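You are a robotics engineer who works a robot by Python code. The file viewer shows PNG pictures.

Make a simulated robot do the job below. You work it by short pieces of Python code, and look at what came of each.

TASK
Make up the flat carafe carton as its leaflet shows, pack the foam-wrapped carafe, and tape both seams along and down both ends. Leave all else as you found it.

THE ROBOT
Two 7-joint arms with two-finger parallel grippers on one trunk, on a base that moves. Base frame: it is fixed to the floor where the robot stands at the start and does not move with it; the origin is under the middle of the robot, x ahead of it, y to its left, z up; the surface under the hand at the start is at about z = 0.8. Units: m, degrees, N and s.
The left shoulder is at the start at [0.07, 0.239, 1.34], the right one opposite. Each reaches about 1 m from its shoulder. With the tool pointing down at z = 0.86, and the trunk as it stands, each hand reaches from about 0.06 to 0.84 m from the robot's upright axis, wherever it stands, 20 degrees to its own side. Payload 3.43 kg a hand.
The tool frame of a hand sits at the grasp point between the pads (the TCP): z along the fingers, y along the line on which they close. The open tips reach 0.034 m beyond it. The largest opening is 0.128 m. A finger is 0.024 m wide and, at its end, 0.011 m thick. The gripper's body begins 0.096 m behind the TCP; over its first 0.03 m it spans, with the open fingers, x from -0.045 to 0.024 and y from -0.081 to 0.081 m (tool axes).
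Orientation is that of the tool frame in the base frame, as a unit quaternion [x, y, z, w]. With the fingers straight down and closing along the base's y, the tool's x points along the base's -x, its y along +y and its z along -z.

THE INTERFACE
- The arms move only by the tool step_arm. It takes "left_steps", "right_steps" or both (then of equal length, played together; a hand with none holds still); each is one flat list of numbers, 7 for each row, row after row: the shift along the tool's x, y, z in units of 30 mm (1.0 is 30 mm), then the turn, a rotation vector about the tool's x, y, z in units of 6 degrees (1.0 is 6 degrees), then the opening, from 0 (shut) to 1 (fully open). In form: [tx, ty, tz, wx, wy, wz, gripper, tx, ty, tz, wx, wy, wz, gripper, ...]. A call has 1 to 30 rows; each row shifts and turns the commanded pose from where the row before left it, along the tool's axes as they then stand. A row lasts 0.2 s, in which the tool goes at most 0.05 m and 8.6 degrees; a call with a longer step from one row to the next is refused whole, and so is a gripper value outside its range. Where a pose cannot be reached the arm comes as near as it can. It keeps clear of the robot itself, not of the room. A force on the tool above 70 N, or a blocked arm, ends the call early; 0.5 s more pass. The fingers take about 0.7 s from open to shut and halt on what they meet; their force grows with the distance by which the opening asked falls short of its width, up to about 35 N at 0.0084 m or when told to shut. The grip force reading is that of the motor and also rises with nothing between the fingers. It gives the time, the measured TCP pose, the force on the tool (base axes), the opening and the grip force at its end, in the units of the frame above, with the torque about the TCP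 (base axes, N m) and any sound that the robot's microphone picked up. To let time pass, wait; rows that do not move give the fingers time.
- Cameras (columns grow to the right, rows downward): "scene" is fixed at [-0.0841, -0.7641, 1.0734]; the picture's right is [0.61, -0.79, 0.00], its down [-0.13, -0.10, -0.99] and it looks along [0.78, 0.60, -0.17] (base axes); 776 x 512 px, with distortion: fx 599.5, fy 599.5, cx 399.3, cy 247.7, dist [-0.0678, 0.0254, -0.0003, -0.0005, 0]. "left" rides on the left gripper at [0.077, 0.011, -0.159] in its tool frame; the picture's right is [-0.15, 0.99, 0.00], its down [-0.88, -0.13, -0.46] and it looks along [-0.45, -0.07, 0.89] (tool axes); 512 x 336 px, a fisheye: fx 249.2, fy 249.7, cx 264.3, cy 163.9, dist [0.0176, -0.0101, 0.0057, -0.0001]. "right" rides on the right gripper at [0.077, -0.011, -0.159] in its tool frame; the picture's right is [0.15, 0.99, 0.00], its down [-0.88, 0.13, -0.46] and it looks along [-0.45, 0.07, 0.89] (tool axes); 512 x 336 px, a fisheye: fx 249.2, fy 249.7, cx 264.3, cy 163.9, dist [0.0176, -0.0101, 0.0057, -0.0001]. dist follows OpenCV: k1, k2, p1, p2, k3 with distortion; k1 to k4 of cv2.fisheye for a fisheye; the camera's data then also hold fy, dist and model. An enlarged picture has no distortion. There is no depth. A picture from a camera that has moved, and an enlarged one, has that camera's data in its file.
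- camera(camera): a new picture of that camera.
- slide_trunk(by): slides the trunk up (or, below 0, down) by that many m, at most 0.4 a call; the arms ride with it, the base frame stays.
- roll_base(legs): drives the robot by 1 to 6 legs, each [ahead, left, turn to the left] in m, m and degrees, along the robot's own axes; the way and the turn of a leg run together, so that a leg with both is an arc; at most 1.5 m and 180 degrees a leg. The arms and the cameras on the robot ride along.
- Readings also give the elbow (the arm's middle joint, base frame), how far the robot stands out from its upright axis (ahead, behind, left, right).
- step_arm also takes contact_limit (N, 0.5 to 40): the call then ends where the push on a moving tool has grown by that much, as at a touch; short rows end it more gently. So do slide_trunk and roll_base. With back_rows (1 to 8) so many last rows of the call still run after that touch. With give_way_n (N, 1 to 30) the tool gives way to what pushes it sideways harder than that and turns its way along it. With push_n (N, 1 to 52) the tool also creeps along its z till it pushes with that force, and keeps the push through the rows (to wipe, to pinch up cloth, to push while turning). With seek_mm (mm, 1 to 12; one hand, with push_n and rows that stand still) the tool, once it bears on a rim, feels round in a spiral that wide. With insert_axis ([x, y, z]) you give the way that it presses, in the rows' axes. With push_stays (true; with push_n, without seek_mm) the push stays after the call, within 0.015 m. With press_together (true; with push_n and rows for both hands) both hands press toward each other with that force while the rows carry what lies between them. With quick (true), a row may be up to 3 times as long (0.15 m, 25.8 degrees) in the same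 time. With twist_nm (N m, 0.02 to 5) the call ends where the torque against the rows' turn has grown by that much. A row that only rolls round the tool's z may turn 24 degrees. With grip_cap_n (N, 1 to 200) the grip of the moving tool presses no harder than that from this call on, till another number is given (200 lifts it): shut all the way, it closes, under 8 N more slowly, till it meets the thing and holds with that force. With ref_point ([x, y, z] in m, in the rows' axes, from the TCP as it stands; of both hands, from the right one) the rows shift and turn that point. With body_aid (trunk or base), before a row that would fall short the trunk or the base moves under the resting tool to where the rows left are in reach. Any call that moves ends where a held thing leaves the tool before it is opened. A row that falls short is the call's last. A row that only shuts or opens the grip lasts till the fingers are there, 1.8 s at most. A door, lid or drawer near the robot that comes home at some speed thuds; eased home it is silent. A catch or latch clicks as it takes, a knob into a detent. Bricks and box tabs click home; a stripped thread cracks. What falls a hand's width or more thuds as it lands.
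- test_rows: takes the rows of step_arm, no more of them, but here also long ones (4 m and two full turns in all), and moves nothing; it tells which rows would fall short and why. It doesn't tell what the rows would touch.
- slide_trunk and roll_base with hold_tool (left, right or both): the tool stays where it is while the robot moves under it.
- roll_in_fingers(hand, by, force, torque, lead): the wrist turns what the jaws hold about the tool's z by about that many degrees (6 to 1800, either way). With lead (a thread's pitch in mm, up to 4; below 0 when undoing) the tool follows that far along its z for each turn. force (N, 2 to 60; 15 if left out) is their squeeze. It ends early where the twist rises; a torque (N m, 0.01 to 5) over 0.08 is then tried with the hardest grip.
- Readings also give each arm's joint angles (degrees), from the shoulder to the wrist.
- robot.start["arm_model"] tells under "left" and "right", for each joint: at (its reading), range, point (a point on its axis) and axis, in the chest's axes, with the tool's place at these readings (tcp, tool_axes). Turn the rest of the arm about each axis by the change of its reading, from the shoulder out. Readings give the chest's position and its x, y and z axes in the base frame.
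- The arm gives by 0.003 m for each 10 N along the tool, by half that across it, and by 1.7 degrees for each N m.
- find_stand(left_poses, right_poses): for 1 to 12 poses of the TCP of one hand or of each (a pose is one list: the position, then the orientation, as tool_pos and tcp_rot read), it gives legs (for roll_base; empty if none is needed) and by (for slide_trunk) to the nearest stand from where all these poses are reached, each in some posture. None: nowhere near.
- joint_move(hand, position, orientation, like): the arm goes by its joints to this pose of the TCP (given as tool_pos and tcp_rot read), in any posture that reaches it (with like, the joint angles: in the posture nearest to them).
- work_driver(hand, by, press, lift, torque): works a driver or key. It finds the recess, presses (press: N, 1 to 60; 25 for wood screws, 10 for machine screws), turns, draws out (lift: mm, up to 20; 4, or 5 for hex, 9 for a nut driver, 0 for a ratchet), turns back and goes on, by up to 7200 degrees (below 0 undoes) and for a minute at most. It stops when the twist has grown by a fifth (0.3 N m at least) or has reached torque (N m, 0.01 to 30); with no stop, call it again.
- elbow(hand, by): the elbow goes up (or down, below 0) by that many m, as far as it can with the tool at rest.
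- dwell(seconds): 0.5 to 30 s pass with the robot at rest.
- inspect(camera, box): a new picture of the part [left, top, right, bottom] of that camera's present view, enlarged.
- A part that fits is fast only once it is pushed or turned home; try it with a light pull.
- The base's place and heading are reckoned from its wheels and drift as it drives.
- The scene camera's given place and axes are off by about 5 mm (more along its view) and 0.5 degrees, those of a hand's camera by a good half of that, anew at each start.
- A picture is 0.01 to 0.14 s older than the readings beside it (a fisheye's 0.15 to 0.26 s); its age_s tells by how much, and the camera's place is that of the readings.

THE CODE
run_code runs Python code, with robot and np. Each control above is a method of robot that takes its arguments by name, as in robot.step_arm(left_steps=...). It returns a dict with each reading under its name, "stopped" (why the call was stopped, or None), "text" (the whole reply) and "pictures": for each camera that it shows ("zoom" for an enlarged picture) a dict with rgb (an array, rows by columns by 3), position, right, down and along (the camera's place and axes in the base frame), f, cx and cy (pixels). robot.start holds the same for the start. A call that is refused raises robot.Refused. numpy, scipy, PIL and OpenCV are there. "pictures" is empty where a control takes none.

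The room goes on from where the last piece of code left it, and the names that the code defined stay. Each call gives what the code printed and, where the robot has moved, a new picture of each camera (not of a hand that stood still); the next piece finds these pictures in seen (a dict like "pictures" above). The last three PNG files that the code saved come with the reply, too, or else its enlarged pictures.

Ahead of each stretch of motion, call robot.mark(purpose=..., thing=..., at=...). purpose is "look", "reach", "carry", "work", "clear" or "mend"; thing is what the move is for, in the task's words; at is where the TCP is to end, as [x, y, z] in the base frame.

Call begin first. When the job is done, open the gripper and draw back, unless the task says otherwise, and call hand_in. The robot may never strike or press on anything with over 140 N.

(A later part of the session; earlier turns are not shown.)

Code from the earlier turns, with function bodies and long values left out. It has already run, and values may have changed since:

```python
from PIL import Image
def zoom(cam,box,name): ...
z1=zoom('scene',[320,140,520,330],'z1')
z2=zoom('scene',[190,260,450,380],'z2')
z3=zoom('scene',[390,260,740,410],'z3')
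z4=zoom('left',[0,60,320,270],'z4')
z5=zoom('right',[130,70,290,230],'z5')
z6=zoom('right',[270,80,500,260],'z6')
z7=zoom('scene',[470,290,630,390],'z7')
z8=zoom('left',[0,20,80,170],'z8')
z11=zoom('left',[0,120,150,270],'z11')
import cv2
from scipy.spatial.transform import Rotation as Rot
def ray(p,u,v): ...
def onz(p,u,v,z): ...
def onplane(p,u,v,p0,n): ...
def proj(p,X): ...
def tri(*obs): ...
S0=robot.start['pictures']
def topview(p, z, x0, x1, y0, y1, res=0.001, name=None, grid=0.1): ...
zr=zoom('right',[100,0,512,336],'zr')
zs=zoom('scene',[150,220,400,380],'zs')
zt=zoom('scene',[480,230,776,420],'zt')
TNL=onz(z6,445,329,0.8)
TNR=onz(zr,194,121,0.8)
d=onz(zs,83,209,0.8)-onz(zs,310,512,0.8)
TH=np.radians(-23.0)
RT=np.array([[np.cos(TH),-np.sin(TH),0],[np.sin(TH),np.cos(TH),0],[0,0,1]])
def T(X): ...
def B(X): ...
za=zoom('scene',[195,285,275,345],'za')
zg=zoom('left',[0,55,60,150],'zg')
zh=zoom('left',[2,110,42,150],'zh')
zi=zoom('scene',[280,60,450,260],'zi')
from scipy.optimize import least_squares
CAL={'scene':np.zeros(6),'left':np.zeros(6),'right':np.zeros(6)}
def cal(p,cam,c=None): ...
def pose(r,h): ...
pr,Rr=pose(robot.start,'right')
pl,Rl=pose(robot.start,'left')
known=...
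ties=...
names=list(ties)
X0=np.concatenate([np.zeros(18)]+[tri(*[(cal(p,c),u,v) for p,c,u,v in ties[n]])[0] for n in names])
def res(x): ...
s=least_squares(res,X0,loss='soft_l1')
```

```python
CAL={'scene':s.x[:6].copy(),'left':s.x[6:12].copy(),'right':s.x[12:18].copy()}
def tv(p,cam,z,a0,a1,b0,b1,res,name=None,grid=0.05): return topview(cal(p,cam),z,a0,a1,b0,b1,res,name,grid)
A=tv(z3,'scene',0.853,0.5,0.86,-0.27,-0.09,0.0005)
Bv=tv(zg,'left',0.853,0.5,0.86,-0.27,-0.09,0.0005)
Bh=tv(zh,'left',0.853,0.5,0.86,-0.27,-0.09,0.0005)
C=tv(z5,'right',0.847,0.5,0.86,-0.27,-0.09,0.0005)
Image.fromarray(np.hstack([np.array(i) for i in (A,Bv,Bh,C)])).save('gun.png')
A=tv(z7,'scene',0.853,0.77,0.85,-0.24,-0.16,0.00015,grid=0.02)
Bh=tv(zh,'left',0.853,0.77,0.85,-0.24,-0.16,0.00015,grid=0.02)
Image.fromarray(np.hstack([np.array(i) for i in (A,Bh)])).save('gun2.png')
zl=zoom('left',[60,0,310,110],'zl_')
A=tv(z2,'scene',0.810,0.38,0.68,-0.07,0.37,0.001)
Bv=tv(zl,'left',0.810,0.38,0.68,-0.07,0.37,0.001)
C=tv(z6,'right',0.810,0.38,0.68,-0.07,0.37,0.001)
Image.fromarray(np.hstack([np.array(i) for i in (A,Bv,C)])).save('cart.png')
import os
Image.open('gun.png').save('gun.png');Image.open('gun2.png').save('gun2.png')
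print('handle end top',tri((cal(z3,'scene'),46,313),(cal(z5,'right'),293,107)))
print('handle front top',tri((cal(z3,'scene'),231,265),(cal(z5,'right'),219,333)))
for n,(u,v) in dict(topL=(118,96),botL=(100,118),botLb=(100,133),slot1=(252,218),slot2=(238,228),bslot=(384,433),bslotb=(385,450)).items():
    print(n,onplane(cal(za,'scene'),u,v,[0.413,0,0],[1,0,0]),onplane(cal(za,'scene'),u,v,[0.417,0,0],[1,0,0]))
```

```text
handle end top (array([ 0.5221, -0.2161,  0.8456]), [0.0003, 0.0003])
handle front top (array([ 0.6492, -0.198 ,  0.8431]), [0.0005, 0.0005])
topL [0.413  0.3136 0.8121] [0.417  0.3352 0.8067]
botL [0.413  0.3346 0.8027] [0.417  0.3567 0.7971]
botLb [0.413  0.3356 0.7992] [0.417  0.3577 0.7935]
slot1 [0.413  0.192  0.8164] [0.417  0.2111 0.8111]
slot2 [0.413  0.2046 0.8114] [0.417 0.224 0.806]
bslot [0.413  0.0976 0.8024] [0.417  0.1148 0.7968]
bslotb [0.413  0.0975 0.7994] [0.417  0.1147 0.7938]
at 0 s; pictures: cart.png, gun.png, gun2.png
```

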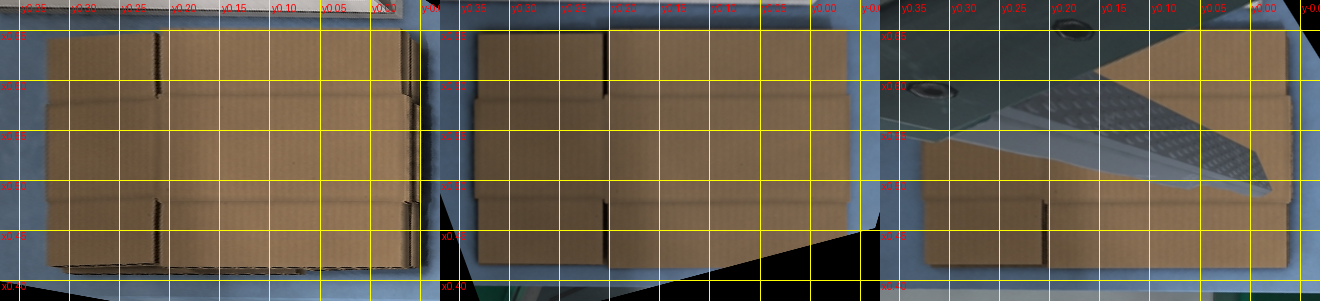

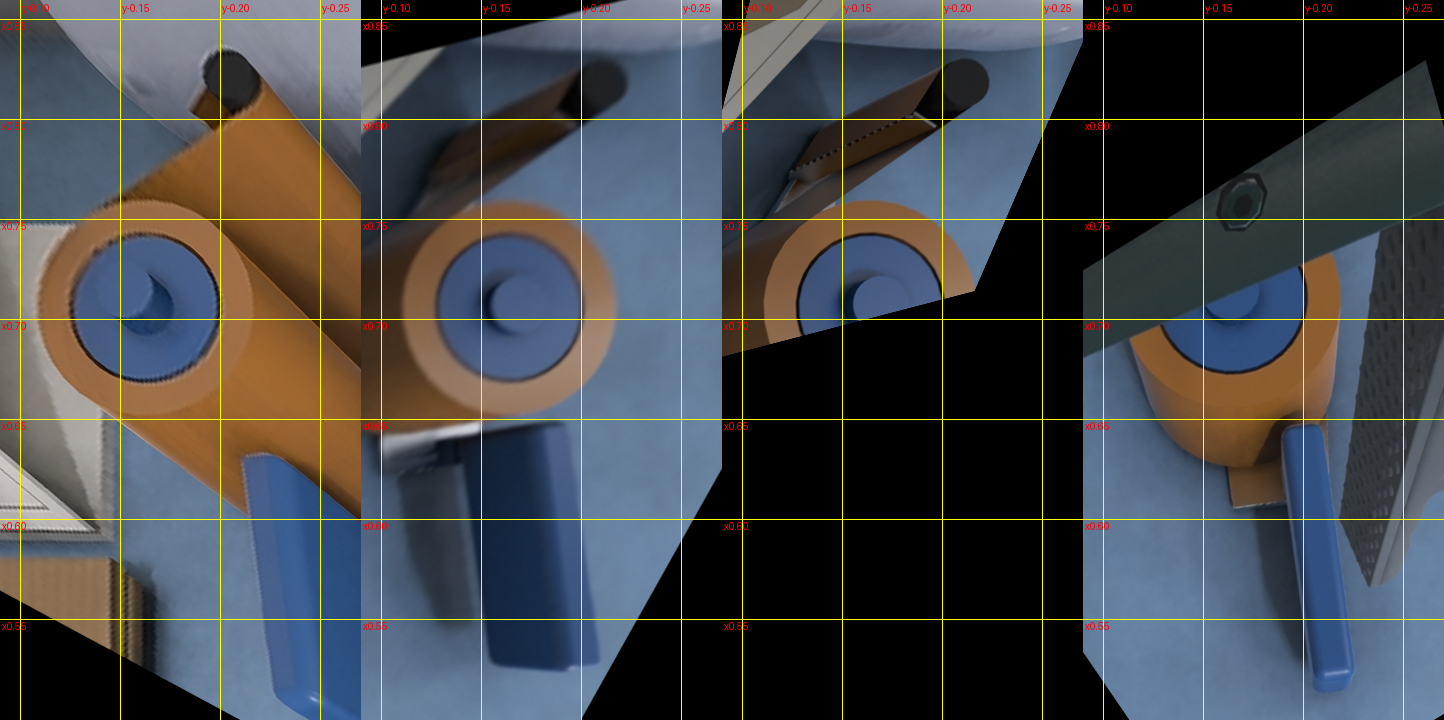

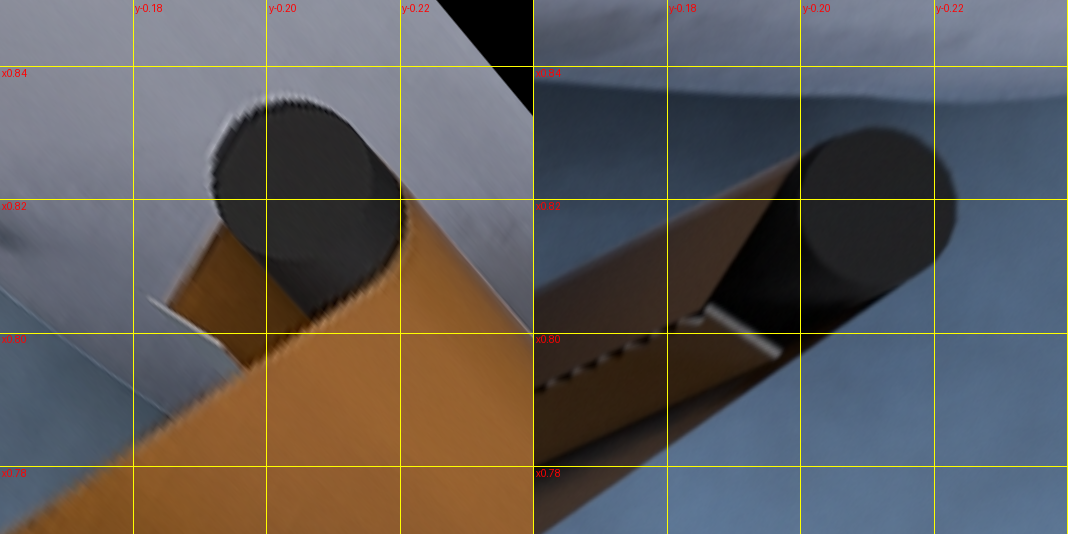

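```python
AM=robot.start['arm_model']
ST=dict(robot.start)
def upd(r):
    for k,v in r.items():
        if k not in('pictures',): ST[k]=v
    return r
def chest(st=None):
    st=st or ST
    A=np.array(st['chest axes'],float).T
    U,_,Vt=np.linalg.svd(A)
    return T(st['chest position']),RT.T@(U@Vt)
def rv(v): return Rot.from_rotvec(v).as_matrix()
def fk(h,q,ch):
    m=AM[h];R=ch[1].copy();t=ch[0].copy();pts=[];axs=[]
    for i in range(7):
        p=np.array(m['point'][i]);a=np.array(m['axis'][i]);a=a/np.linalg.norm(a)
        pts.append(R@p+t);axs.append(R@a)
        Ri=cv2.Rodrigues(a*np.radians(q[i]-m['at'][i]))[0]
        t=R@(p-Ri@p)+t;R=R@Ri
    return R@np.array(m['tcp'])+t,R@np.array(m['tool_axes']).T,np.array(pts),np.array(axs)
def ik(h,q,p,R,ch,it=30):
    q=np.array(q,float);rg=np.array(AM[h]['range'])
    for _ in range(it):
        p0,R0,pts,axs=fk(h,q,ch)
        e=np.r_[p-p0,0.25*Rot.from_matrix(R@R0.T).as_rotvec()]
        if np.linalg.norm(e)<2e-4:break
        J=np.vstack([np.cross(axs,p0-pts).T,0.25*axs.T])
        w=np.ones(7)
        for _2 in range(2):
            Jw=J*w;dq=np.degrees(w*(Jw.T@np.linalg.solve(Jw@Jw.T+1e-4*np.eye(6),e)))
            w=np.where((q+dq<rg[:,0])|(q+dq>rg[:,1]),0.02,w)
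        dq*=min(1,15/np.abs(dq).max());q=np.clip(q+dq,rg[:,0],rg[:,1])
    return q,np.linalg.norm(e)
for h in('left','right'):
    p,R,pts,_=fk(h,ST[h+'_joint angles'],chest());print(h,p,pose(ST,h)[0],T(ST[h+'_elbow']));print(pts)
r=robot.test_rows(right_steps=[0,1,0,0,0,1,1]*3)
print({k:v for k,v in r.items()})
print('tripod?',proj(cal(zr,'right'),T([-0.0841,-0.7641,0])))
print('wall',[onz(cal(z6,'right'),u,v,z) for u,v,z in[(204,152,0.1),(355,0,0.1),(190,135,0),(318,0,0)]])
print('leaflet',tri((cal(z1,'scene'),132,362),(cal(S0['left'],'left'),301,127)),tri((cal(z1,'scene'),415,503),(cal(S0['left'],'left'),84,78)),tri((cal(z1,'scene'),641,27),(cal(z11,'left'),511-450,511-362)))
print('edge',onz(cal(z8,'left'),0,15,0.8),onz(cal(z8,'left'),511,212,0.8),onz(cal(zr,'right'),194,121,0.8),onz(cal(zs,'scene'),310,512,0.8))
print('back',onz(cal(zt,'scene'),20,121,0.8),onz(cal(zt,'scene'),226,184,0.8))
o,d=ray(cal(zi,'scene'),569,100);print('corner',[o+d*(a-o[0])/d[0] for a in(0.99,1.0,1.01,1.02)])
```

```text
left [0.6359 0.3332 1.0578] [0.6406 0.3346 1.0539] [0.332  0.408  1.1681]
[[ 0.0003  0.1764  1.3402]
 [-0.0295  0.2466  1.3402]
 [ 0.0724  0.2993  1.2823]
 [ 0.3301  0.4074  1.1686]
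 [ 0.4391  0.3959  1.1941]
 [ 0.6353  0.3332  1.2938]
 [ 0.6354  0.3332  1.2388]]
right [ 0.495  -0.1551  1.0058] [ 0.5001 -0.1544  1.0028] [ 0.4293 -0.4777  1.1729]
[[ 0.1279 -0.1242  1.3402]
 [ 0.1576 -0.1943  1.3402]
 [ 0.2321 -0.2864  1.2903]
 [ 0.4307 -0.4801  1.172 ]
 [ 0.4721 -0.3766  1.1874]
 [ 0.4942 -0.1553  1.2418]
 [ 0.4943 -0.1553  1.1868]]
{'stopped': None, 'text': 'every row is in reach', 'every row is in reach': '', 'pictures': {}}
tripod? [[204.7943 117.8268]]
wall [array([0.3169, 0.4752, 0.1   ]), array([-0.1474,  0.5101,  0.1   ]), array([0.2909, 0.4593, 0.    ]), array([-0.1495,  0.4905,  0.    ])]
leaflet (array([0.6822, 0.4139, 0.8032]), [0.0001, 0.0001]) (array([ 0.6768, -0.006 ,  0.8038]), [0.0013, 0.0013]) (array([ 0.8261, -0.0082,  1.0632]), [0.0002, 0.0002])
edge [ 0.3871 -0.2178  0.8   ] [0.3869 0.2819 0.8   ] [ 0.3842 -0.3814  0.8   ] [ 0.3857 -0.0778  0.8   ]
back [0.9899 0.2601 0.8   ] [0.9888 0.023  0.8   ]
corner [array([0.99  , 0.4714, 1.1765]), array([1.    , 0.487 , 1.1778]), array([1.01  , 0.5027, 1.1791]), array([1.02  , 0.5183, 1.1805])]
at 0 s; pictures: scene
```

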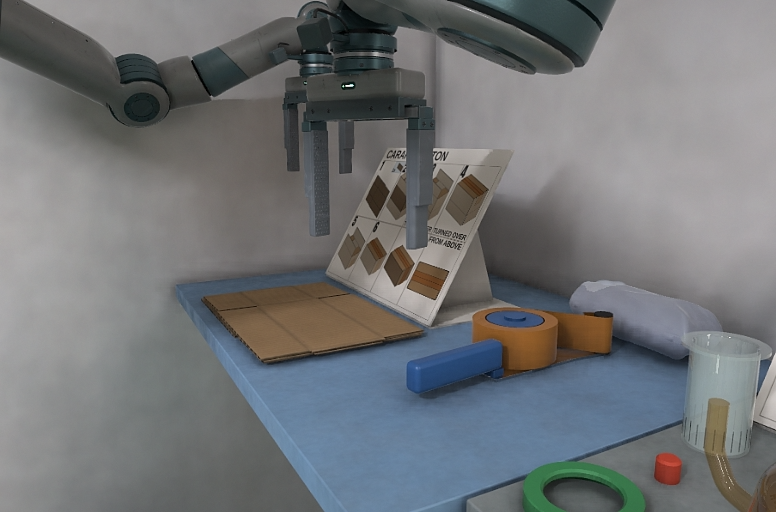

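```python
from scipy.spatial.transform import Slerp
def un(v): v=np.array(v,float);return v/np.linalg.norm(v)
def ori(z,x):
    z=un(z);x=np.array(x,float);x=un(x-z*(x@z));return np.stack([x,np.cross(z,x),z],1)
def Ra(d):return rv([np.radians(d),0,0])
def Rb(d):return rv([0,np.radians(d),0])
def Rz(d):return rv([0,0,np.radians(d)])
def down(az): return ori([0,0,-1],[np.cos(np.radians(az)),np.sin(np.radians(az)),0])
def ang(R1,R2): return np.degrees(np.linalg.norm(Rot.from_matrix(R1.T@R2).as_rotvec()))
def lerp(A,Bp,t):
    return (np.array(A[0])*(1-t)+np.array(Bp[0])*t, A[1]@rv(Rot.from_matrix(A[1].T@Bp[1]).as_rotvec()*t))
def simkeys(h,q,keys,ch,verbose=True):
    cur=fk(h,q,ch)[:2]
    for name,p,R in keys:
        n=int(max(np.linalg.norm(np.array(p)-cur[0])/0.03,ang(cur[1],R)/6))+1
        eb=-9;er=0
        for i in range(1,n+1):
            q,e=ik(h,q,*lerp(cur,(p,R),i/n),ch);er=max(er,e);el=fk(h,q,ch)[2][3];eb=max(eb,el[1])
        cur=(np.array(p),R)
        if verbose:print(f'{h[0]} {name:9s} q',np.round(q).astype(int),'elb',np.round(el,2),'maxb %.2f err %.3f'%(eb,er))
    return q
def chest_at(a,b,head,z=1.34): return np.array([a,b,z]),Rz(head)
# Ra(-t): top of the hand leans to +b
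KL=[('start',*pose(ST,'left')),('open0',[0.531,0.347,0.835],down(90)),('open1',[0.531,0.19,0.84],Ra(-40)@down(90)),('open2',[0.531,0.24,0.84],down(90)),
 ('via',[0.37,0.24,0.93],Rb(-60)@down(90)),('pre',[0.36,0.085,0.93],Rb(-90)@down(90)),('grip',[0.49,0.085,0.93],Rb(-90)@down(90)),('stand',[0.495,0.04,0.96],down(180)),
 ('hold',[0.495,-0.025,1.01],down(180)),('hold2',[0.495,0.04,1.0],Ra(-35)@down(180)),('turn0',[0.495,0.075,0.90],Ra(-70)@down(180)),('turn1',[0.495,0.075,0.98],Rb(90)@Ra(-90)@down(180)),('turn2',[0.495,0.075,0.90],Rb(180)@Ra(-110)@down(180))]
KR=[('start',*pose(ST,'right')),('open0',[0.531,-0.052,0.835],down(90)),('open1',[0.531,-0.04,0.92],Ra(-40)@down(90)),('minor',[0.4,-0.03,1.05],down(60)),('gun',[0.62,-0.2,0.84],down(8)),
 ('gunup',[0.62,-0.2,1.0],down(8)),('tape0',[0.67,-0.025,1.11],ori([0,1,0],[0,0,-1])),('tape1',[0.40,-0.025,1.18],ori([0,1,0],[0,0,-1])),('tape2',[0.21,-0.025,1.0],Rb(-60)@ori([0,1,0],[0,0,-1])),('gun',[0.62,-0.2,0.84],down(8)),
 ('turn0',[0.495,-0.125,0.90],Ra(-20)@ori([0,1,0],[0,0,1])),('turn1',[0.495,-0.125,0.98],ori([0,1,0],[1,0,0])),('turn2',[0.495,-0.125,0.90],Ra(-20)@ori([0,1,0],[0,0,-1]))]
for st in [(0,-0.2,23,1.34),(-0.07,-0.2,23,1.34),(-0.07,-0.15,10,1.34)]:
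    print(st);ch=chest_at(*st)
    simkeys('left',ST['left_joint angles'],KL,ch);simkeys('right',ST['right_joint angles'],KR,ch)
```

```text
(0, -0.2, 23, 1.34)
l start     q [  72   13  -41   43   44 -104   17] elb [0.31 0.27 1.23] maxb 0.27 err 0.000
l open0     q [ 53  28 -58  61  56 -85 -88] elb [0.2  0.33 1.12] maxb 0.33 err 0.000
l open1     q [ 46  21 -44  54  83 -89 -97] elb [0.2  0.29 1.08] maxb 0.33 err 0.000
l open2     q [ 51  25 -60  74  53 -89 -73] elb [0.2  0.31 1.1 ] maxb 0.31 err 0.000
l via       q [  2  57 -39 128   0 -38 -39] elb [-0.14  0.38  1.09] maxb 0.39 err 0.000
l pre       q [-25  17 -20 121 -48  -3 -36] elb [-0.21  0.1   0.95] maxb 0.35 err 0.000
l grip      q [ -5  16 -30 109 -44 -12 -35] elb [-0.08  0.14  0.92] maxb 0.14 err 0.000
l stand     q [  22  -23   -9  101  -24 -115  -19] elb [ 0.2  -0.04  0.99] maxb 0.14 err 0.063
l hold      q [  21  -23  -19  105  -20 -115   -9] elb [ 0.19 -0.05  0.99] maxb -0.05 err 0.096
l hold2     q [  39   12  -29   96   68 -110   30] elb [0.2  0.22 1.03] maxb 0.22 err 0.102
l turn0     q [  32   11  -16   63   87 -103   -2] elb [0.17 0.21 1.  ] maxb 0.22 err 0.000
l turn1     q [  32    9  -10   61  103 -108   92] elb [0.18 0.2  1.  ] maxb 0.21 err 0.000
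l turn2     q [ 44  26 -58  63 122 -80 172] elb [0.17 0.31 1.07] maxb 0.31 err 0.000
r start     q [  49   32  -55  122 -115  114 -106] elb [ 0.51 -0.47  1.11] maxb -0.47 err 0.000
r open0     q [  31   11  -43   93 -150  108  -21] elb [ 0.4  -0.35  0.99] maxb -0.35 err 0.000
r open1     q [  73    1 -102   67  -99  112    3] elb [ 0.52 -0.21  1.21] maxb -0.21 err 0.000
r minor     q [  75   17  -82  121 -101  100   65] elb [ 0.56 -0.32  1.24] maxb -0.23 err 0.000
r gun       q [  57   41  -82   94 -116   78   70] elb [ 0.52 -0.51  1.16] maxb -0.35 err 0.000
r gunup     q [  69   45  -77  106 -105   92   74] elb [ 0.54 -0.53  1.23] maxb -0.52 err 0.000
r tape0     q [ 38  38 -43  92 -50  34 105] elb [ 0.47 -0.53  1.08] maxb -0.53 err 0.000
r tape1     q [  74   49 -108  142  -46  -31  109] elb [ 0.54 -0.56  1.25] maxb -0.55 err 0.000
r tape2     q [  51   27 -132  134  -72  -60   39] elb [ 0.49 -0.44  1.08] maxb -0.44 err 0.000
r gun       q [  95   25 -147   95   92  -35 -100] elb [ 0.58 -0.39  1.35] maxb -0.39 err 0.000
r turn0     q [ 29  55 -72 110 -48  10 -88] elb [ 0.41 -0.65  1.11] maxb -0.41 err 0.000
r turn1     q [ 21  55 -60 110   0  23 -47] elb [ 0.39 -0.66  1.1 ] maxb -0.65 err 0.000
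r turn2     q [ 47  57 -95 110  36   9  12] elb [ 0.46 -0.63  1.16] maxb -0.63 err 0.000
(-0.07, -0.2, 23, 1.34)
l start     q [ 81   3 -46  15  45 -89   8] elb [0.29 0.21 1.3 ] maxb 0.23 err 0.025
l open0     q [ 62  15 -60  33  57 -78 -99] elb [0.21 0.27 1.16] maxb 0.27 err 0.021
l open1     q [  62    5  -44   10   80  -87 -119] elb [0.25 0.21 1.16] maxb 0.27 err 0.002
l open2     q [  68   -5  -84    2   81  -75 -106] elb [0.29 0.14 1.19] maxb 0.20 err 0.038
l via       q [  39   32  -47   34  141  -63 -172] elb [0.05 0.34 1.06] maxb 0.34 err 0.261
l pre       q [ -17    9  -18  115   28   -7 -114] elb [-0.21  0.07  0.93] maxb 0.37 err 0.089
l grip      q [  -1    2  -19  100   27  -10 -115] elb [-0.08  0.06  0.91] maxb 0.06 err 0.000
l stand     q [  34  -23   -7   83  -18 -115  -12] elb [ 0.19 -0.01  1.03] maxb 0.01 err 0.036
l hold      q [  36  -23  -18   85  -10 -115    0] elb [ 0.2  -0.02  1.04] maxb -0.02 err 0.068
l hold2     q [  45    4  -25   80   61 -111   21] elb [0.19 0.19 1.06] maxb 0.19 err 0.068
l turn0     q [  44    4  -13   40   79 -104  -13] elb [0.18 0.19 1.05] maxb 0.19 err 0.000
l turn1     q [  45    1   -2   36   89 -113   81] elb [0.19 0.18 1.06] maxb 0.19 err 0.000
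l turn2     q [  44    2   -8   40   74 -106  166] elb [0.18 0.18 1.05] maxb 0.18 err 0.000
r start     q [  50   32  -51  111 -117  113 -118] elb [ 0.44 -0.47  1.12] maxb -0.47 err 0.000
r open0     q [  36    9  -38   81 -151  105  -30] elb [ 0.35 -0.33  1.01] maxb -0.33 err 0.000
r open1     q [  71   -1  -97   52 -109  113  -11] elb [ 0.44 -0.2   1.2 ] maxb -0.20 err 0.000
r minor     q [  69   20  -73  112 -105  105   51] elb [ 0.49 -0.35  1.2 ] maxb -0.22 err 0.000
r gun       q [  54   36  -70   80 -118   82   56] elb [ 0.45 -0.49  1.14] maxb -0.37 err 0.000
r gunup     q [  64   40  -66   92 -109   97   62] elb [ 0.47 -0.5   1.2 ] maxb -0.49 err 0.000
r tape0     q [ 39  28 -28  76 -61  51 106] elb [ 0.4  -0.46  1.06] maxb -0.46 err 0.000
r tape1     q [  27   41  -40  132 -114   26  170] elb [ 0.35 -0.57  1.05] maxb -0.48 err 0.000
r tape2     q [   2   37  -59  131 -163    8  122] elb [ 0.2  -0.6   0.98] maxb -0.57 err 0.000
r gun       q [  86   31 -130   80  -85   49   63] elb [ 0.51 -0.43  1.3 ] maxb -0.43 err 0.000
r turn0     q [  53   54  -99   99 -164  -16   38] elb [ 0.41 -0.61  1.17] maxb -0.44 err 0.000
r turn1     q [  62   55 -112   99 -132  -40  100] elb [ 0.43 -0.61  1.2 ] maxb -0.60 err 0.000
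r turn2     q [  83   41 -147  100 -103  -39  172] elb [ 0.49 -0.51  1.27] maxb -0.51 err 0.002
(-0.07, -0.15, 10, 1.34)
l start     q [  70   22  -38   46   45 -105   22] elb [0.31 0.31 1.23] maxb 0.31 err 0.000
l open0     q [ 50  36 -54  64  57 -85 -81] elb [0.2  0.37 1.12] maxb 0.37 err 0.000
l open1     q [ 43  29 -40  57  85 -84 -92] elb [0.2  0.33 1.08] maxb 0.37 err 0.000
l open2     q [ 49  31 -57  74  55 -88 -67] elb [0.21 0.35 1.1 ] maxb 0.35 err 0.000
l via       q [ -1  60 -40 131 -13 -48 -22] elb [-0.09  0.46  1.1 ] maxb 0.46 err 0.000
l pre       q [-17  26 -34 120 -78 -31  -1] elb [-0.17  0.25  0.96] maxb 0.43 err 0.000
l grip      q [  0  22 -36 108 -65 -30  -9] elb [-0.05  0.24  0.93] maxb 0.25 err 0.000
l stand     q [  29  -23    3   96  -28 -115  -17] elb [ 0.2  -0.03  1.01] maxb 0.23 err 0.052
l hold      q [  28  -23   -7   98  -24 -115   -6] elb [ 0.2  -0.03  1.01] maxb -0.03 err 0.085
l hold2     q [  36   10  -15   95   60 -114   30] elb [0.21 0.21 1.02] maxb 0.21 err 0.159
l turn0     q [  29   10   -1   65   80 -104    0] elb [0.17 0.21 0.99] maxb 0.22 err 0.000
l turn1     q [  30    6   10   64   92 -111   95] elb [0.18 0.19 0.99] maxb 0.21 err 0.000
l turn2     q [  31    1   17   63   61 -115  172] elb [0.19 0.16 0.99] maxb 0.20 err 0.011
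r start     q [  54   23  -56  105 -119  113 -127] elb [ 0.4  -0.45  1.12] maxb -0.45 err 0.000
r open0     q [  39    1  -43   75 -153  103  -38] elb [ 0.32 -0.31  1.02] maxb -0.31 err 0.000
r open1     q [  68  -13  -93   44 -121  114  -22] elb [ 0.39 -0.18  1.19] maxb -0.18 err 0.000
r minor     q [  67   11  -72  109 -108  109   42] elb [ 0.43 -0.35  1.18] maxb -0.21 err 0.000
r gun       q [  55   23  -68   70 -122   86   45] elb [ 0.4  -0.45  1.12] maxb -0.37 err 0.000
r gunup     q [  65   26  -63   83 -114  101   51] elb [ 0.42 -0.47  1.19] maxb -0.46 err 0.000
r tape0     q [ 44  11 -22  64 -72  66 105] elb [ 0.36 -0.39  1.06] maxb -0.39 err 0.000
r tape1     q [ 23  23 -29 126 -97  48 149] elb [ 0.24 -0.49  0.98] maxb -0.40 err 0.000
r tape2     q [ -3  30 -48 129 -99  26  59] elb [ 0.07 -0.57  0.96] maxb -0.50 err 0.000
r gun       q [  56   23  -70   70 -121   84   45] elb [ 0.4  -0.45  1.12] maxb -0.45 err 0.000
r turn0     q [ 31  40 -56  91 -63  39 -79] elb [ 0.27 -0.59  1.05] maxb -0.47 err 0.000
r turn1     q [ 32  42 -59  91 -26  40 -18] elb [ 0.27 -0.6   1.07] maxb -0.59 err 0.000
r turn2     q [  58   44 -100   91   -6   23   60] elb [ 0.36 -0.6   1.16] maxb -0.60 err 0.000
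at 0 s; pictures: none, as the robot has not moved
```

```python
CMD={h:pose(ST,h) for h in('left','right')};GR={'left':1.0,'right':1.0}
def mark(purpose,thing,at): robot.mark(purpose=purpose,thing=thing,at=[float(x) for x in B(at)])
def torows(h,seq):
    p,R=CMD[h];rows=[]
    for p2,R2,g in seq:
        rows+=list(R.T@(np.array(p2)-p)/0.03)+list(np.degrees(Rot.from_matrix(R.T@R2).as_rotvec())/6)+[float(np.clip(g,0,1))]
        p,R=np.array(p2,float),R2
    return [float(x) for x in rows]
def show(r,hs=('left','right')):
    print('t',r.get('time_s'),'stopped:',r.get('stopped'))
    for h in hs:
        p,R=pose(ST,h)
        print(' ',h,'p',p,'z',np.round(R[:,2],3),'x',np.round(R[:,0],3),'F',np.round(T(ST[h+'_force']),1),'M',np.round(T(ST[h+'_wrist_torque']),2),'w',ST[h+'_grip_width'],'gf',ST[h+'_gripper_force'])
        print('      q',ST[h+'_joint angles'],'elb',np.round(T(ST[h+'_elbow']),3),'cmd-err',np.round((p-CMD[h][0])*1000,1),round(ang(R,CMD[h][1]),1))
    for l in r.get('text','').split('\n'):
        if not any(l.startswith(k) for k in('time_s','left_','right_','trunk travel','robot x','stands out','chest')):print('  >',l)
def run(left=None,right=None,quiet=False,**kw):
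    seqs={h:list(s) for h,s in(('left',left),('right',right)) if s is not None}
    n=max(len(s) for s in seqs.values())
    for s in seqs.values(): s+=[s[-1]]*(n-len(s))
    for i in range(0,n,30):
        args={h+'_steps':torows(h,s[i:i+30]) for h,s in seqs.items()}
        r=upd(robot.step_arm(**args,**kw))
        for h,s in seqs.items():
            l=s[i:i+30][-1];CMD[h]=(np.array(l[0],float),l[1]);GR[h]=l[2]
        if r['stopped']:break
    if not quiet: show(r,tuple(seqs))
    if r['stopped'] or 'push_n' in kw or 'give_way_n' in kw:
        for h in seqs: CMD[h]=pose(ST,h)
    return r
def dense(h,wps,blend=0.03,start=None):
    cur=start or (CMD[h][0],CMD[h][1],GR[h]);P=[np.array(cur[0],float)];Rs=[cur[1]];G=[cur[2]]
    for w in wps:
        w=(np.array(w[0],float),cur[1] if w[1] is None else w[1],cur[2] if len(w)<3 or w[2] is None else w[2])
        n=int(max(np.linalg.norm(w[0]-cur[0])/0.002,ang(cur[1],w[1])/0.35,abs(w[2]-cur[2])/0.02))+1
        for i in range(1,n+1):
            p,R=lerp(cur,w,i/n);P.append(p);Rs.append(R);G.append(cur[2]+(w[2]-cur[2])*i/n)
        cur=w
    P=np.array(P);Q=Rot.from_matrix(np.array(Rs)).as_quat()
    for i in range(1,len(Q)):
        if Q[i]@Q[i-1]<0:Q[i]*=-1
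    k=int(blend/0.002);P2=P.copy();Q2=Q.copy()
    for i in range(len(P)):
        m=min(k,i,len(P)-1-i);P2[i]=P[i-m:i+m+1].mean(0);Q2[i]=Q[i-m:i+m+1].mean(0)
    return P2,Rot.from_quat(Q2).as_matrix(),np.array(G)
def sample(D,n,ease=True):
    P,Rs,G=D;w=np.ones(n)
    if ease and n>=4: w[0]=0.5;w[-1]=0.35;w[-2]=0.7
    s=np.cumsum(w)/w.sum()*(len(P)-1);out=[]
    for x in s:
        i=min(int(x),len(P)-2);t=x-i;p,R=lerp((P[i],Rs[i]),(P[i+1],Rs[i+1]),t);out.append((p,R,G[i]*(1-t)+G[i+1]*t))
    return out
def nrows(D,v): return max(2,int(np.ceil((len(D[0])-1)*0.002/(v*0.2)+1.5)))
def plan(left=None,right=None,v=0.2,blend=0.03):
    Ds={h:dense(h,w,blend) for h,w in(('left',left),('right',right)) if w is not None}
    n=max(nrows(D,v) for D in Ds.values())
    return {h:sample(D,n) for h,D in Ds.items()}
def check(pl,test=True):
    for h,s in pl.items():
        q=np.array(ST[h+'_joint angles'],float);ch=chest();els=[];er=0;q6=[]
        for p,R,g in s:
            q,e=ik(h,q,p,R,ch);er=max(er,e);els.append(fk(h,q,ch)[2][3]);q6.append(abs(q[5]))
        els=np.array(els);print(h,len(s),'rows; end q',np.round(q).astype(int),'elbow',np.round(els[-1],3),'max b %.3f min z %.3f err %.3f min|q6| %.0f'%(els[:,1].max(),els[:,2].min(),er,min(q6)))
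    if test:
        n=max(len(s) for s in pl.values());idx=np.unique(np.linspace(0,n-1,min(n,30)).round().astype(int))
        print(robot.test_rows(**{h+'_steps':torows(h,[s[min(i,len(s)-1)] for i in idx]) for h,s in pl.items()})['text'])
def go(left=None,right=None,v=0.2,blend=0.03,**kw): return run(**plan(left,right,v,blend),**kw)
def W(w): return w/0.128
def sync():
    for h in('left','right'):CMD[h]=pose(ST,h)
mark('reach','flat carafe carton',[0.531,0.352,0.85])
r=upd(robot.roll_base(legs=[[-0.115,-0.143,-13]],hold_tool='both'));show(r);sync()
print(chest(),ST['robot x, y, heading'])
```

```text
t 4.8 stopped: None
  left p [0.6407 0.3332 1.0526] z [-0.001  0.002 -1.   ] x [-0.922 -0.387  0.   ] F [-0.5  0.4 -0.5] M [-0.01 -0.02 -0.03] w 0.128 gf 0.0
      q [68.7, 23.6, -34.8, 48.5, 42.6, -106.8, 20.3] elb [0.308 0.296 1.22 ] cmd-err [ 0.1 -1.4 -1.3] 0.3
  right p [ 0.4991 -0.1551  1.0029] z [-0.003  0.001 -1.   ] x [-0.922 -0.387  0.002] F [-0.1  0.5  0.3] M [ 0.   -0.01 -0.01] w 0.1281 gf 0.1
      q [55.5, 20.9, -57.6, 105.4, -118.7, 113.5, -123.8] elb [ 0.406 -0.461  1.123] cmd-err [-1.  -0.7  0.1] 0.2
(array([-0.0639, -0.17  ,  1.3396]), array([[ 0.9849, -0.1733,  0.0048],
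       [ 0.1733,  0.9849,  0.0015],
       [-0.005 , -0.0007,  1.    ]])) [-0.1325, -0.1269, -12.9]
at 5 s; pictures: scene
```

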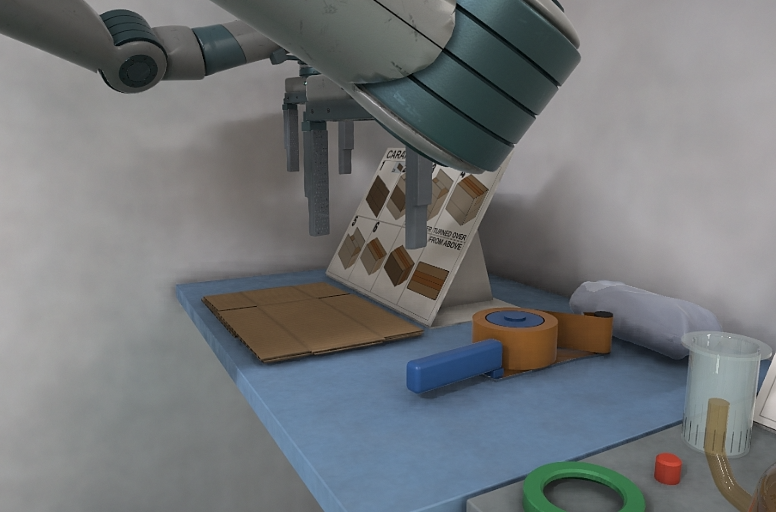

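```python
zi2=zoom('scene',[280,60,450,260],'zi2')
z6b=zoom('right',[270,80,500,260],'z6b')
zlb=zoom('left',[60,0,310,110],'zlb')
def shift(p0,p1,cam,z,a0,a1,b0,b1,res=0.0005):
    A=cv2.cvtColor(np.array(topview(cal(p0,cam),z,a0,a1,b0,b1,res,None,10)),cv2.COLOR_RGB2GRAY).astype(np.float32)
    C=cv2.cvtColor(np.array(topview(cal(p1,cam),z,a0-0.02,a1+0.02,b0-0.02,b1+0.02,res,None,10)),cv2.COLOR_RGB2GRAY).astype(np.float32)
    m=cv2.matchTemplate(C,A,cv2.TM_CCOEFF_NORMED);i,j=np.unravel_index(m.argmax(),m.shape)
    return np.round([0.02-i*res,0.02-j*res],4),round(float(m.max()),3)
print('L left end',shift(zl,zlb,'left',0.807,0.39,0.66,0.18,0.36))
print('L right end',shift(zl,zlb,'left',0.81,0.39,0.66,-0.07,-0.021))
print('R right end',shift(z6,z6b,'right',0.81,0.37,0.46,-0.07,-0.021))
print('R left end',shift(z6,z6b,'right',0.81,0.37,0.48,0.18,0.36))
g0=cv2.cvtColor(zi['rgb'],cv2.COLOR_RGB2GRAY);g1=cv2.cvtColor(zi2['rgb'],cv2.COLOR_RGB2GRAY)
pr,Rr=pose(ST,'right');pl,Rl=pose(ST,'left')
for (u,v),X in (((261,452),pr+Rr@[0.012,0.064,0.034]),((197,286),pl+Rl@[0.012,0.064,0.034]),((332,293),pl+Rl@[0.012,-0.075,0.034])):
    m=cv2.matchTemplate(g1[v-50:v+50,u-50:u+70],g0[v-20:v+20,u-20:u+40],cv2.TM_CCOEFF_NORMED);i,j=np.unravel_index(m.argmax(),m.shape)
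    print((u+j-30,v+i-30),proj(cal(zi2,'scene'),X))
```

```text
L left end (array([0.0015, 0.    ]), 0.914)
L right end (array([-0.0005,  0.002 ]), 0.995)
R right end (array([0.0005, 0.    ]), 0.933)
R left end (array([ 0.001 , -0.0005]), 0.989)
(np.int64(260), np.int64(451)) [[260.7449 453.2486]]
(np.int64(196), np.int64(287)) [[198.6646 288.6184]]
(np.int64(331), np.int64(294)) [[332.5368 294.5045]]
at 5 s; pictures: zi2.png, z6b.png, zlb.png
```

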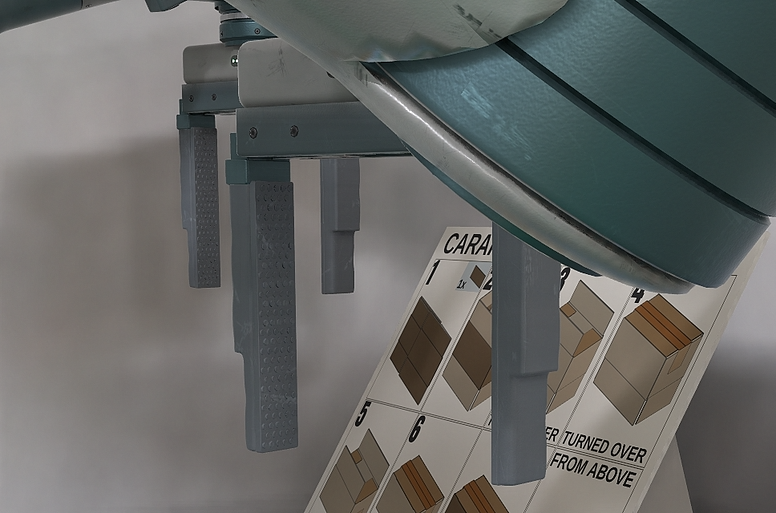

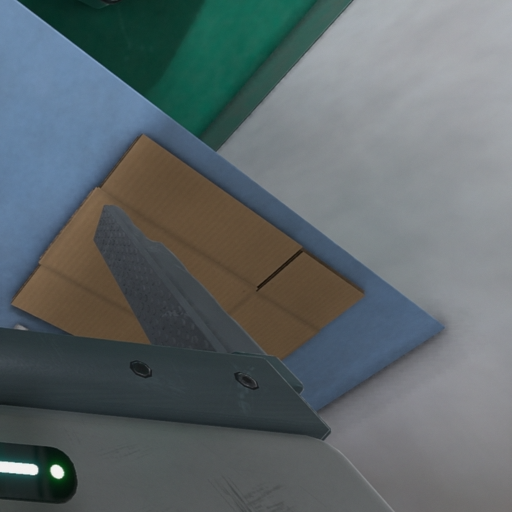

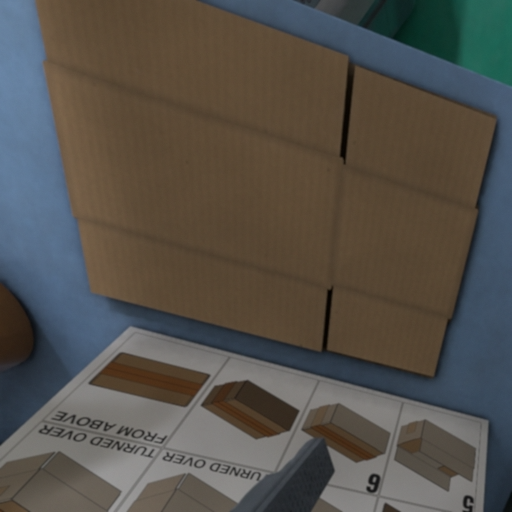

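```python
pl_=plan(left=[([0.531,0.353,0.848],down(90),W(0.062))],right=[([0.531,-0.058,0.848],down(90),W(0.062))],v=0.22)
check(pl_)
mark('reach','flat carafe carton',[0.531,0.353,0.836])
r=run(**pl_)
```

```text
left 17 rows; end q [ 49  37 -50  64  57 -87 -83] elbow [0.195 0.364 1.122] max b 0.364 min z 1.122 err 0.000 min|q6| 87
right 17 rows; end q [  40    0  -44   76 -152  105  -36] elbow [ 0.325 -0.32   1.026] max b -0.320 min z 1.026 err 0.000 min|q6| 105
every row is in reach
t 9.7 stopped: None
  left p [0.5279 0.3523 0.8489] z [-0.003  0.002 -1.   ] x [-0.004  1.     0.002] F [-0.7  0.  -0.3] M [ 0.01  0.01 -0.01] w 0.0637 gf 0.0
      q [48.5, 38.1, -49.3, 66.4, 56.4, -87.5, -82.3] elb [0.185 0.367 1.122] cmd-err [-3.1 -0.7  0.9] 0.3
  right p [ 0.5301 -0.0587  0.8488] z [ 0.001  0.004 -1.   ] x [-0.003  1.     0.004] F [ 1.   0.1 -0.7] M [0.01 0.   0.03] w 0.062 gf 0.0
      q [49.2, 7.5, -63.3, 77.6, -134.1, 96.3, -22.7] elb [ 0.375 -0.364  1.072] cmd-err [-0.9 -0.7  0.8] 0.3
  > left joints allow a turn about the tool's z of: [90.0, -320.0]
  > right joints allow a turn about the tool's z of: [210.0, -160.0]
at 10 s; pictures: scene, right, left
```

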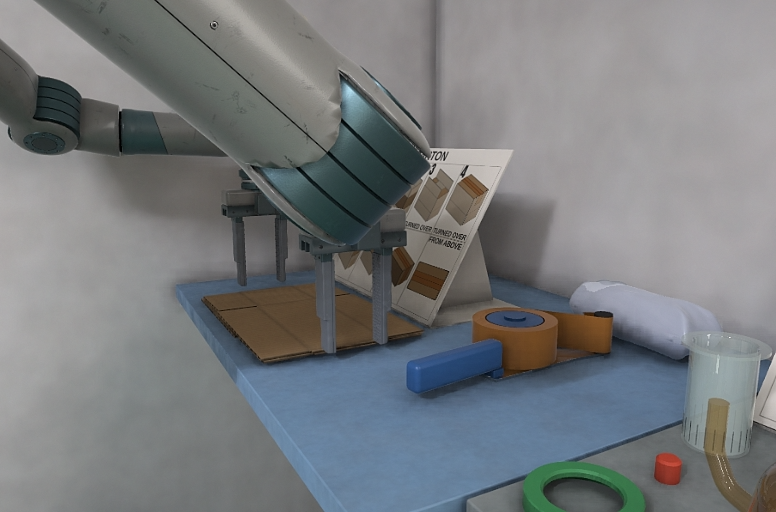

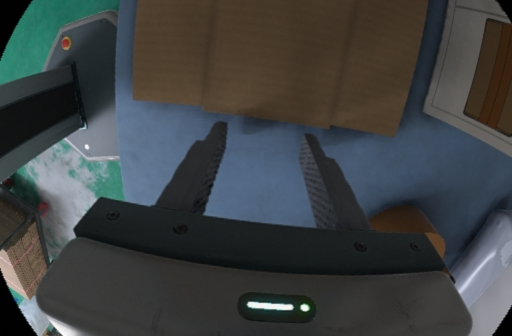

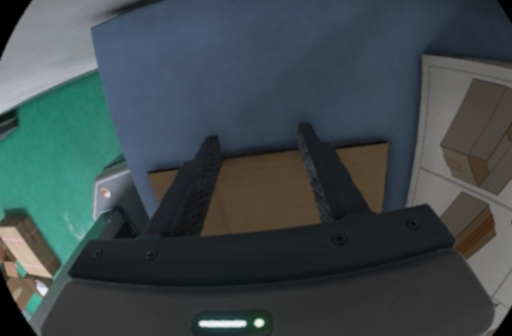

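```python
sync()
y1=zoom('right',[180,70,360,190],'y1');y2=zoom('left',[180,100,360,220],'y2')
A=tv(y1,'right',0.8115,0.45,0.61,-0.09,0.01,0.00025,grid=0.02);C=tv(y2,'left',0.8065,0.45,0.61,0.28,0.38,0.00025,grid=0.02)
y3=zoom('left',[400,40,512,300],'y3');Image.fromarray(np.rot90(y3['rgb'])).resize((900,900)).save('y3.png')
y4=zoom('right',[380,160,512,336],'y4')
Image.fromarray(np.hstack([np.array(A),np.array(C)])).save('folds.png')
```

```text
at 10 s; pictures: y3.png, y4.png, folds.png
```

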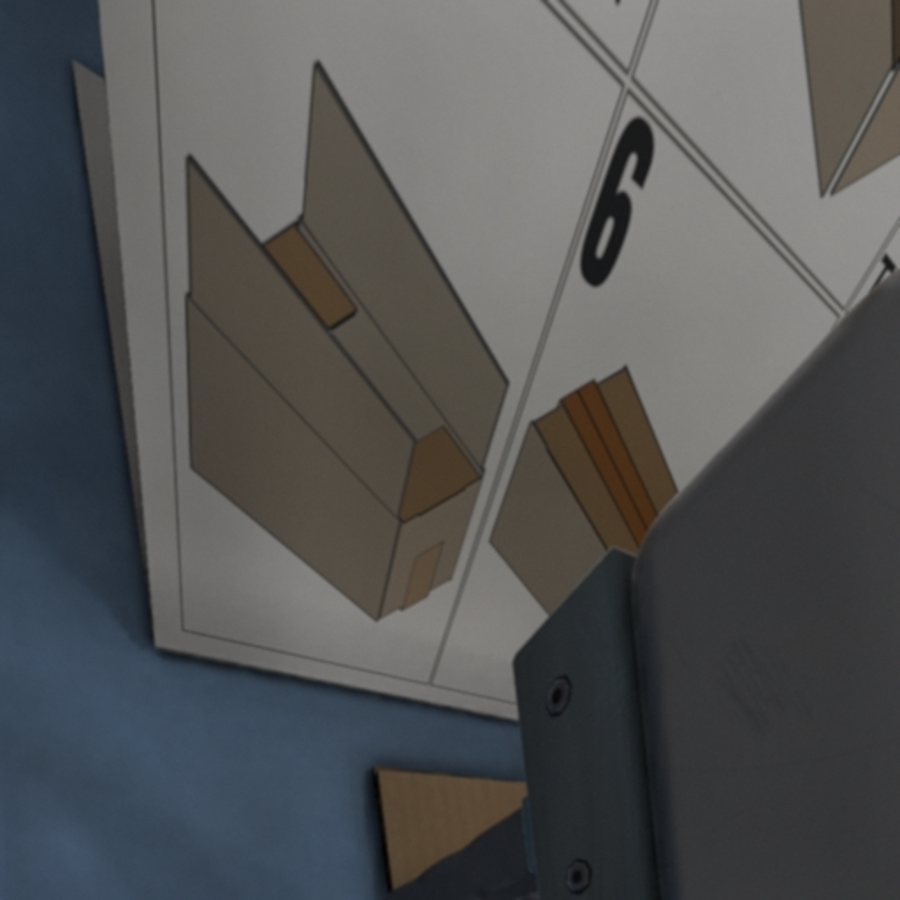

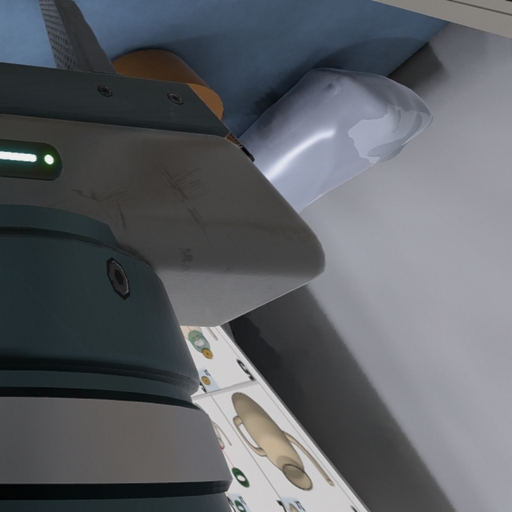

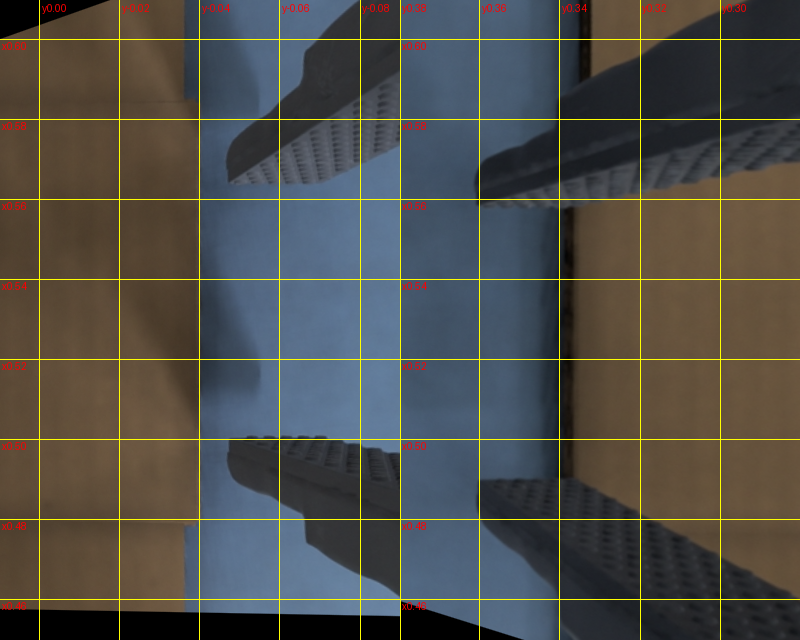

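```python
mark('reach','flat carafe carton',[0.531,0.348,0.8353])
r=go(left=[([0.531,0.353,0.8353],down(90)),([0.531,0.345,0.8353],down(90))],right=[([0.531,-0.0565,0.8353],down(90)),([0.531,-0.0485,0.8353],down(90))],v=0.012,blend=0.002,contact_limit=5)
```

```text
t 12.5 stopped: None
  left p [0.5313 0.347  0.8372] z [ 0.003  0.001 -1.   ] x [0.004 1.    0.001] F [0.8 4.6 0.7] M [ 0.11 -0.03  0.06] w 0.0637 gf 0.1
      q [48.1, 37.1, -49.5, 65.0, 55.8, -86.0, -82.9] elb [0.19  0.36  1.115] cmd-err [0.3 2.  1.9] 0.3
  right p [ 0.5308 -0.0509  0.8337] z [-0.003 -0.008 -1.   ] x [ 0.002  1.    -0.008] F [ 0.1 -4.  -1.3] M [-0.12  0.09  0.03] w 0.062 gf 0.0
      q [49.3, 5.8, -64.3, 73.9, -134.6, 94.9, -23.3] elb [ 0.375 -0.352  1.072] cmd-err [-0.2 -2.4 -1.6] 0.5
  > left joints allow a turn about the tool's z of: [90.0, -310.0]
  > right joints allow a turn about the tool's z of: [210.0, -160.0]
at 13 s; pictures: scene, right, left
```

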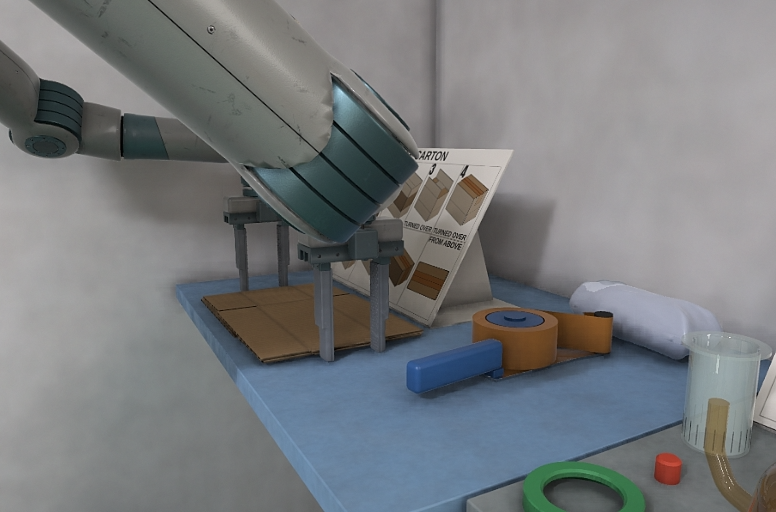

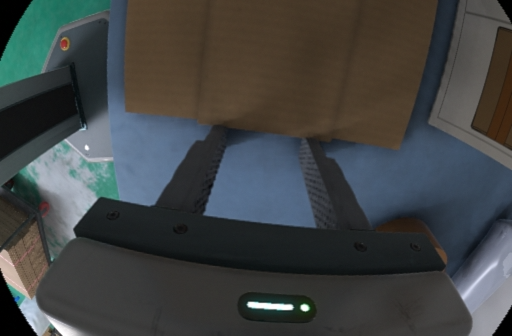

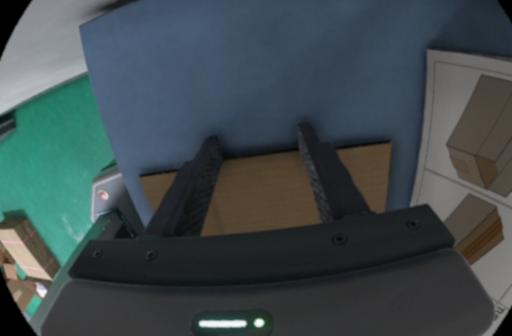

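```python
y5=zoom('scene',[285,310,415,385],'y5');y6=zoom('scene',[190,262,320,337],'y6');y7=zoom('left',[190,110,340,200],'y7')
print(r['text'])
```

```text
time_s: 12.5
left_tool_pos: [0.6246, 0.1118, 0.8372]
left_tcp_rot: [0.835, 0.55, 0.001, 0.001]
left_force: [2.5, 3.9, 0.7]
left_wrist_torque: [0.09, -0.07, 0.06]
left_grip_width: 0.0637
left_gripper_force: 0.1
left_joint angles: [48.1, 37.1, -49.5, 65.0, 55.8, -86.0, -82.9]
left_elbow: [0.3155, 0.2573, 1.1149]
right_tool_pos: [0.4687, -0.2542, 0.8337]
right_tcp_rot: [0.834, 0.551, -0.004, 0.001]
right_force: [-1.5, -3.7, -1.3]
right_wrist_torque: [-0.08, 0.13, 0.03]
right_grip_width: 0.062
right_gripper_force: 0.0
right_joint angles: [49.3, 5.8, -64.3, 73.9, -134.6, 94.9, -23.3]
right_elbow: [0.2074, -0.4705, 1.0715]
left joints allow a turn about the tool's z of: [90.0, -310.0]
right joints allow a turn about the tool's z of: [210.0, -160.0]
trunk travel left (down, up): [-0.819, 0.121]
robot x, y, heading: [-0.1324, -0.1269, -12.9]
stands out: [0.75, 0.299, 0.564, 0.335]
chest position: [-0.1258, -0.1298, 1.3397]
chest axes: [[0.9743, -0.2253, -0.0045], [0.2253, 0.9743, -0.0014], [0.0047, 0.0004, 1.0]]
at 13 s; pictures: y5.png, y6.png, y7.png
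```

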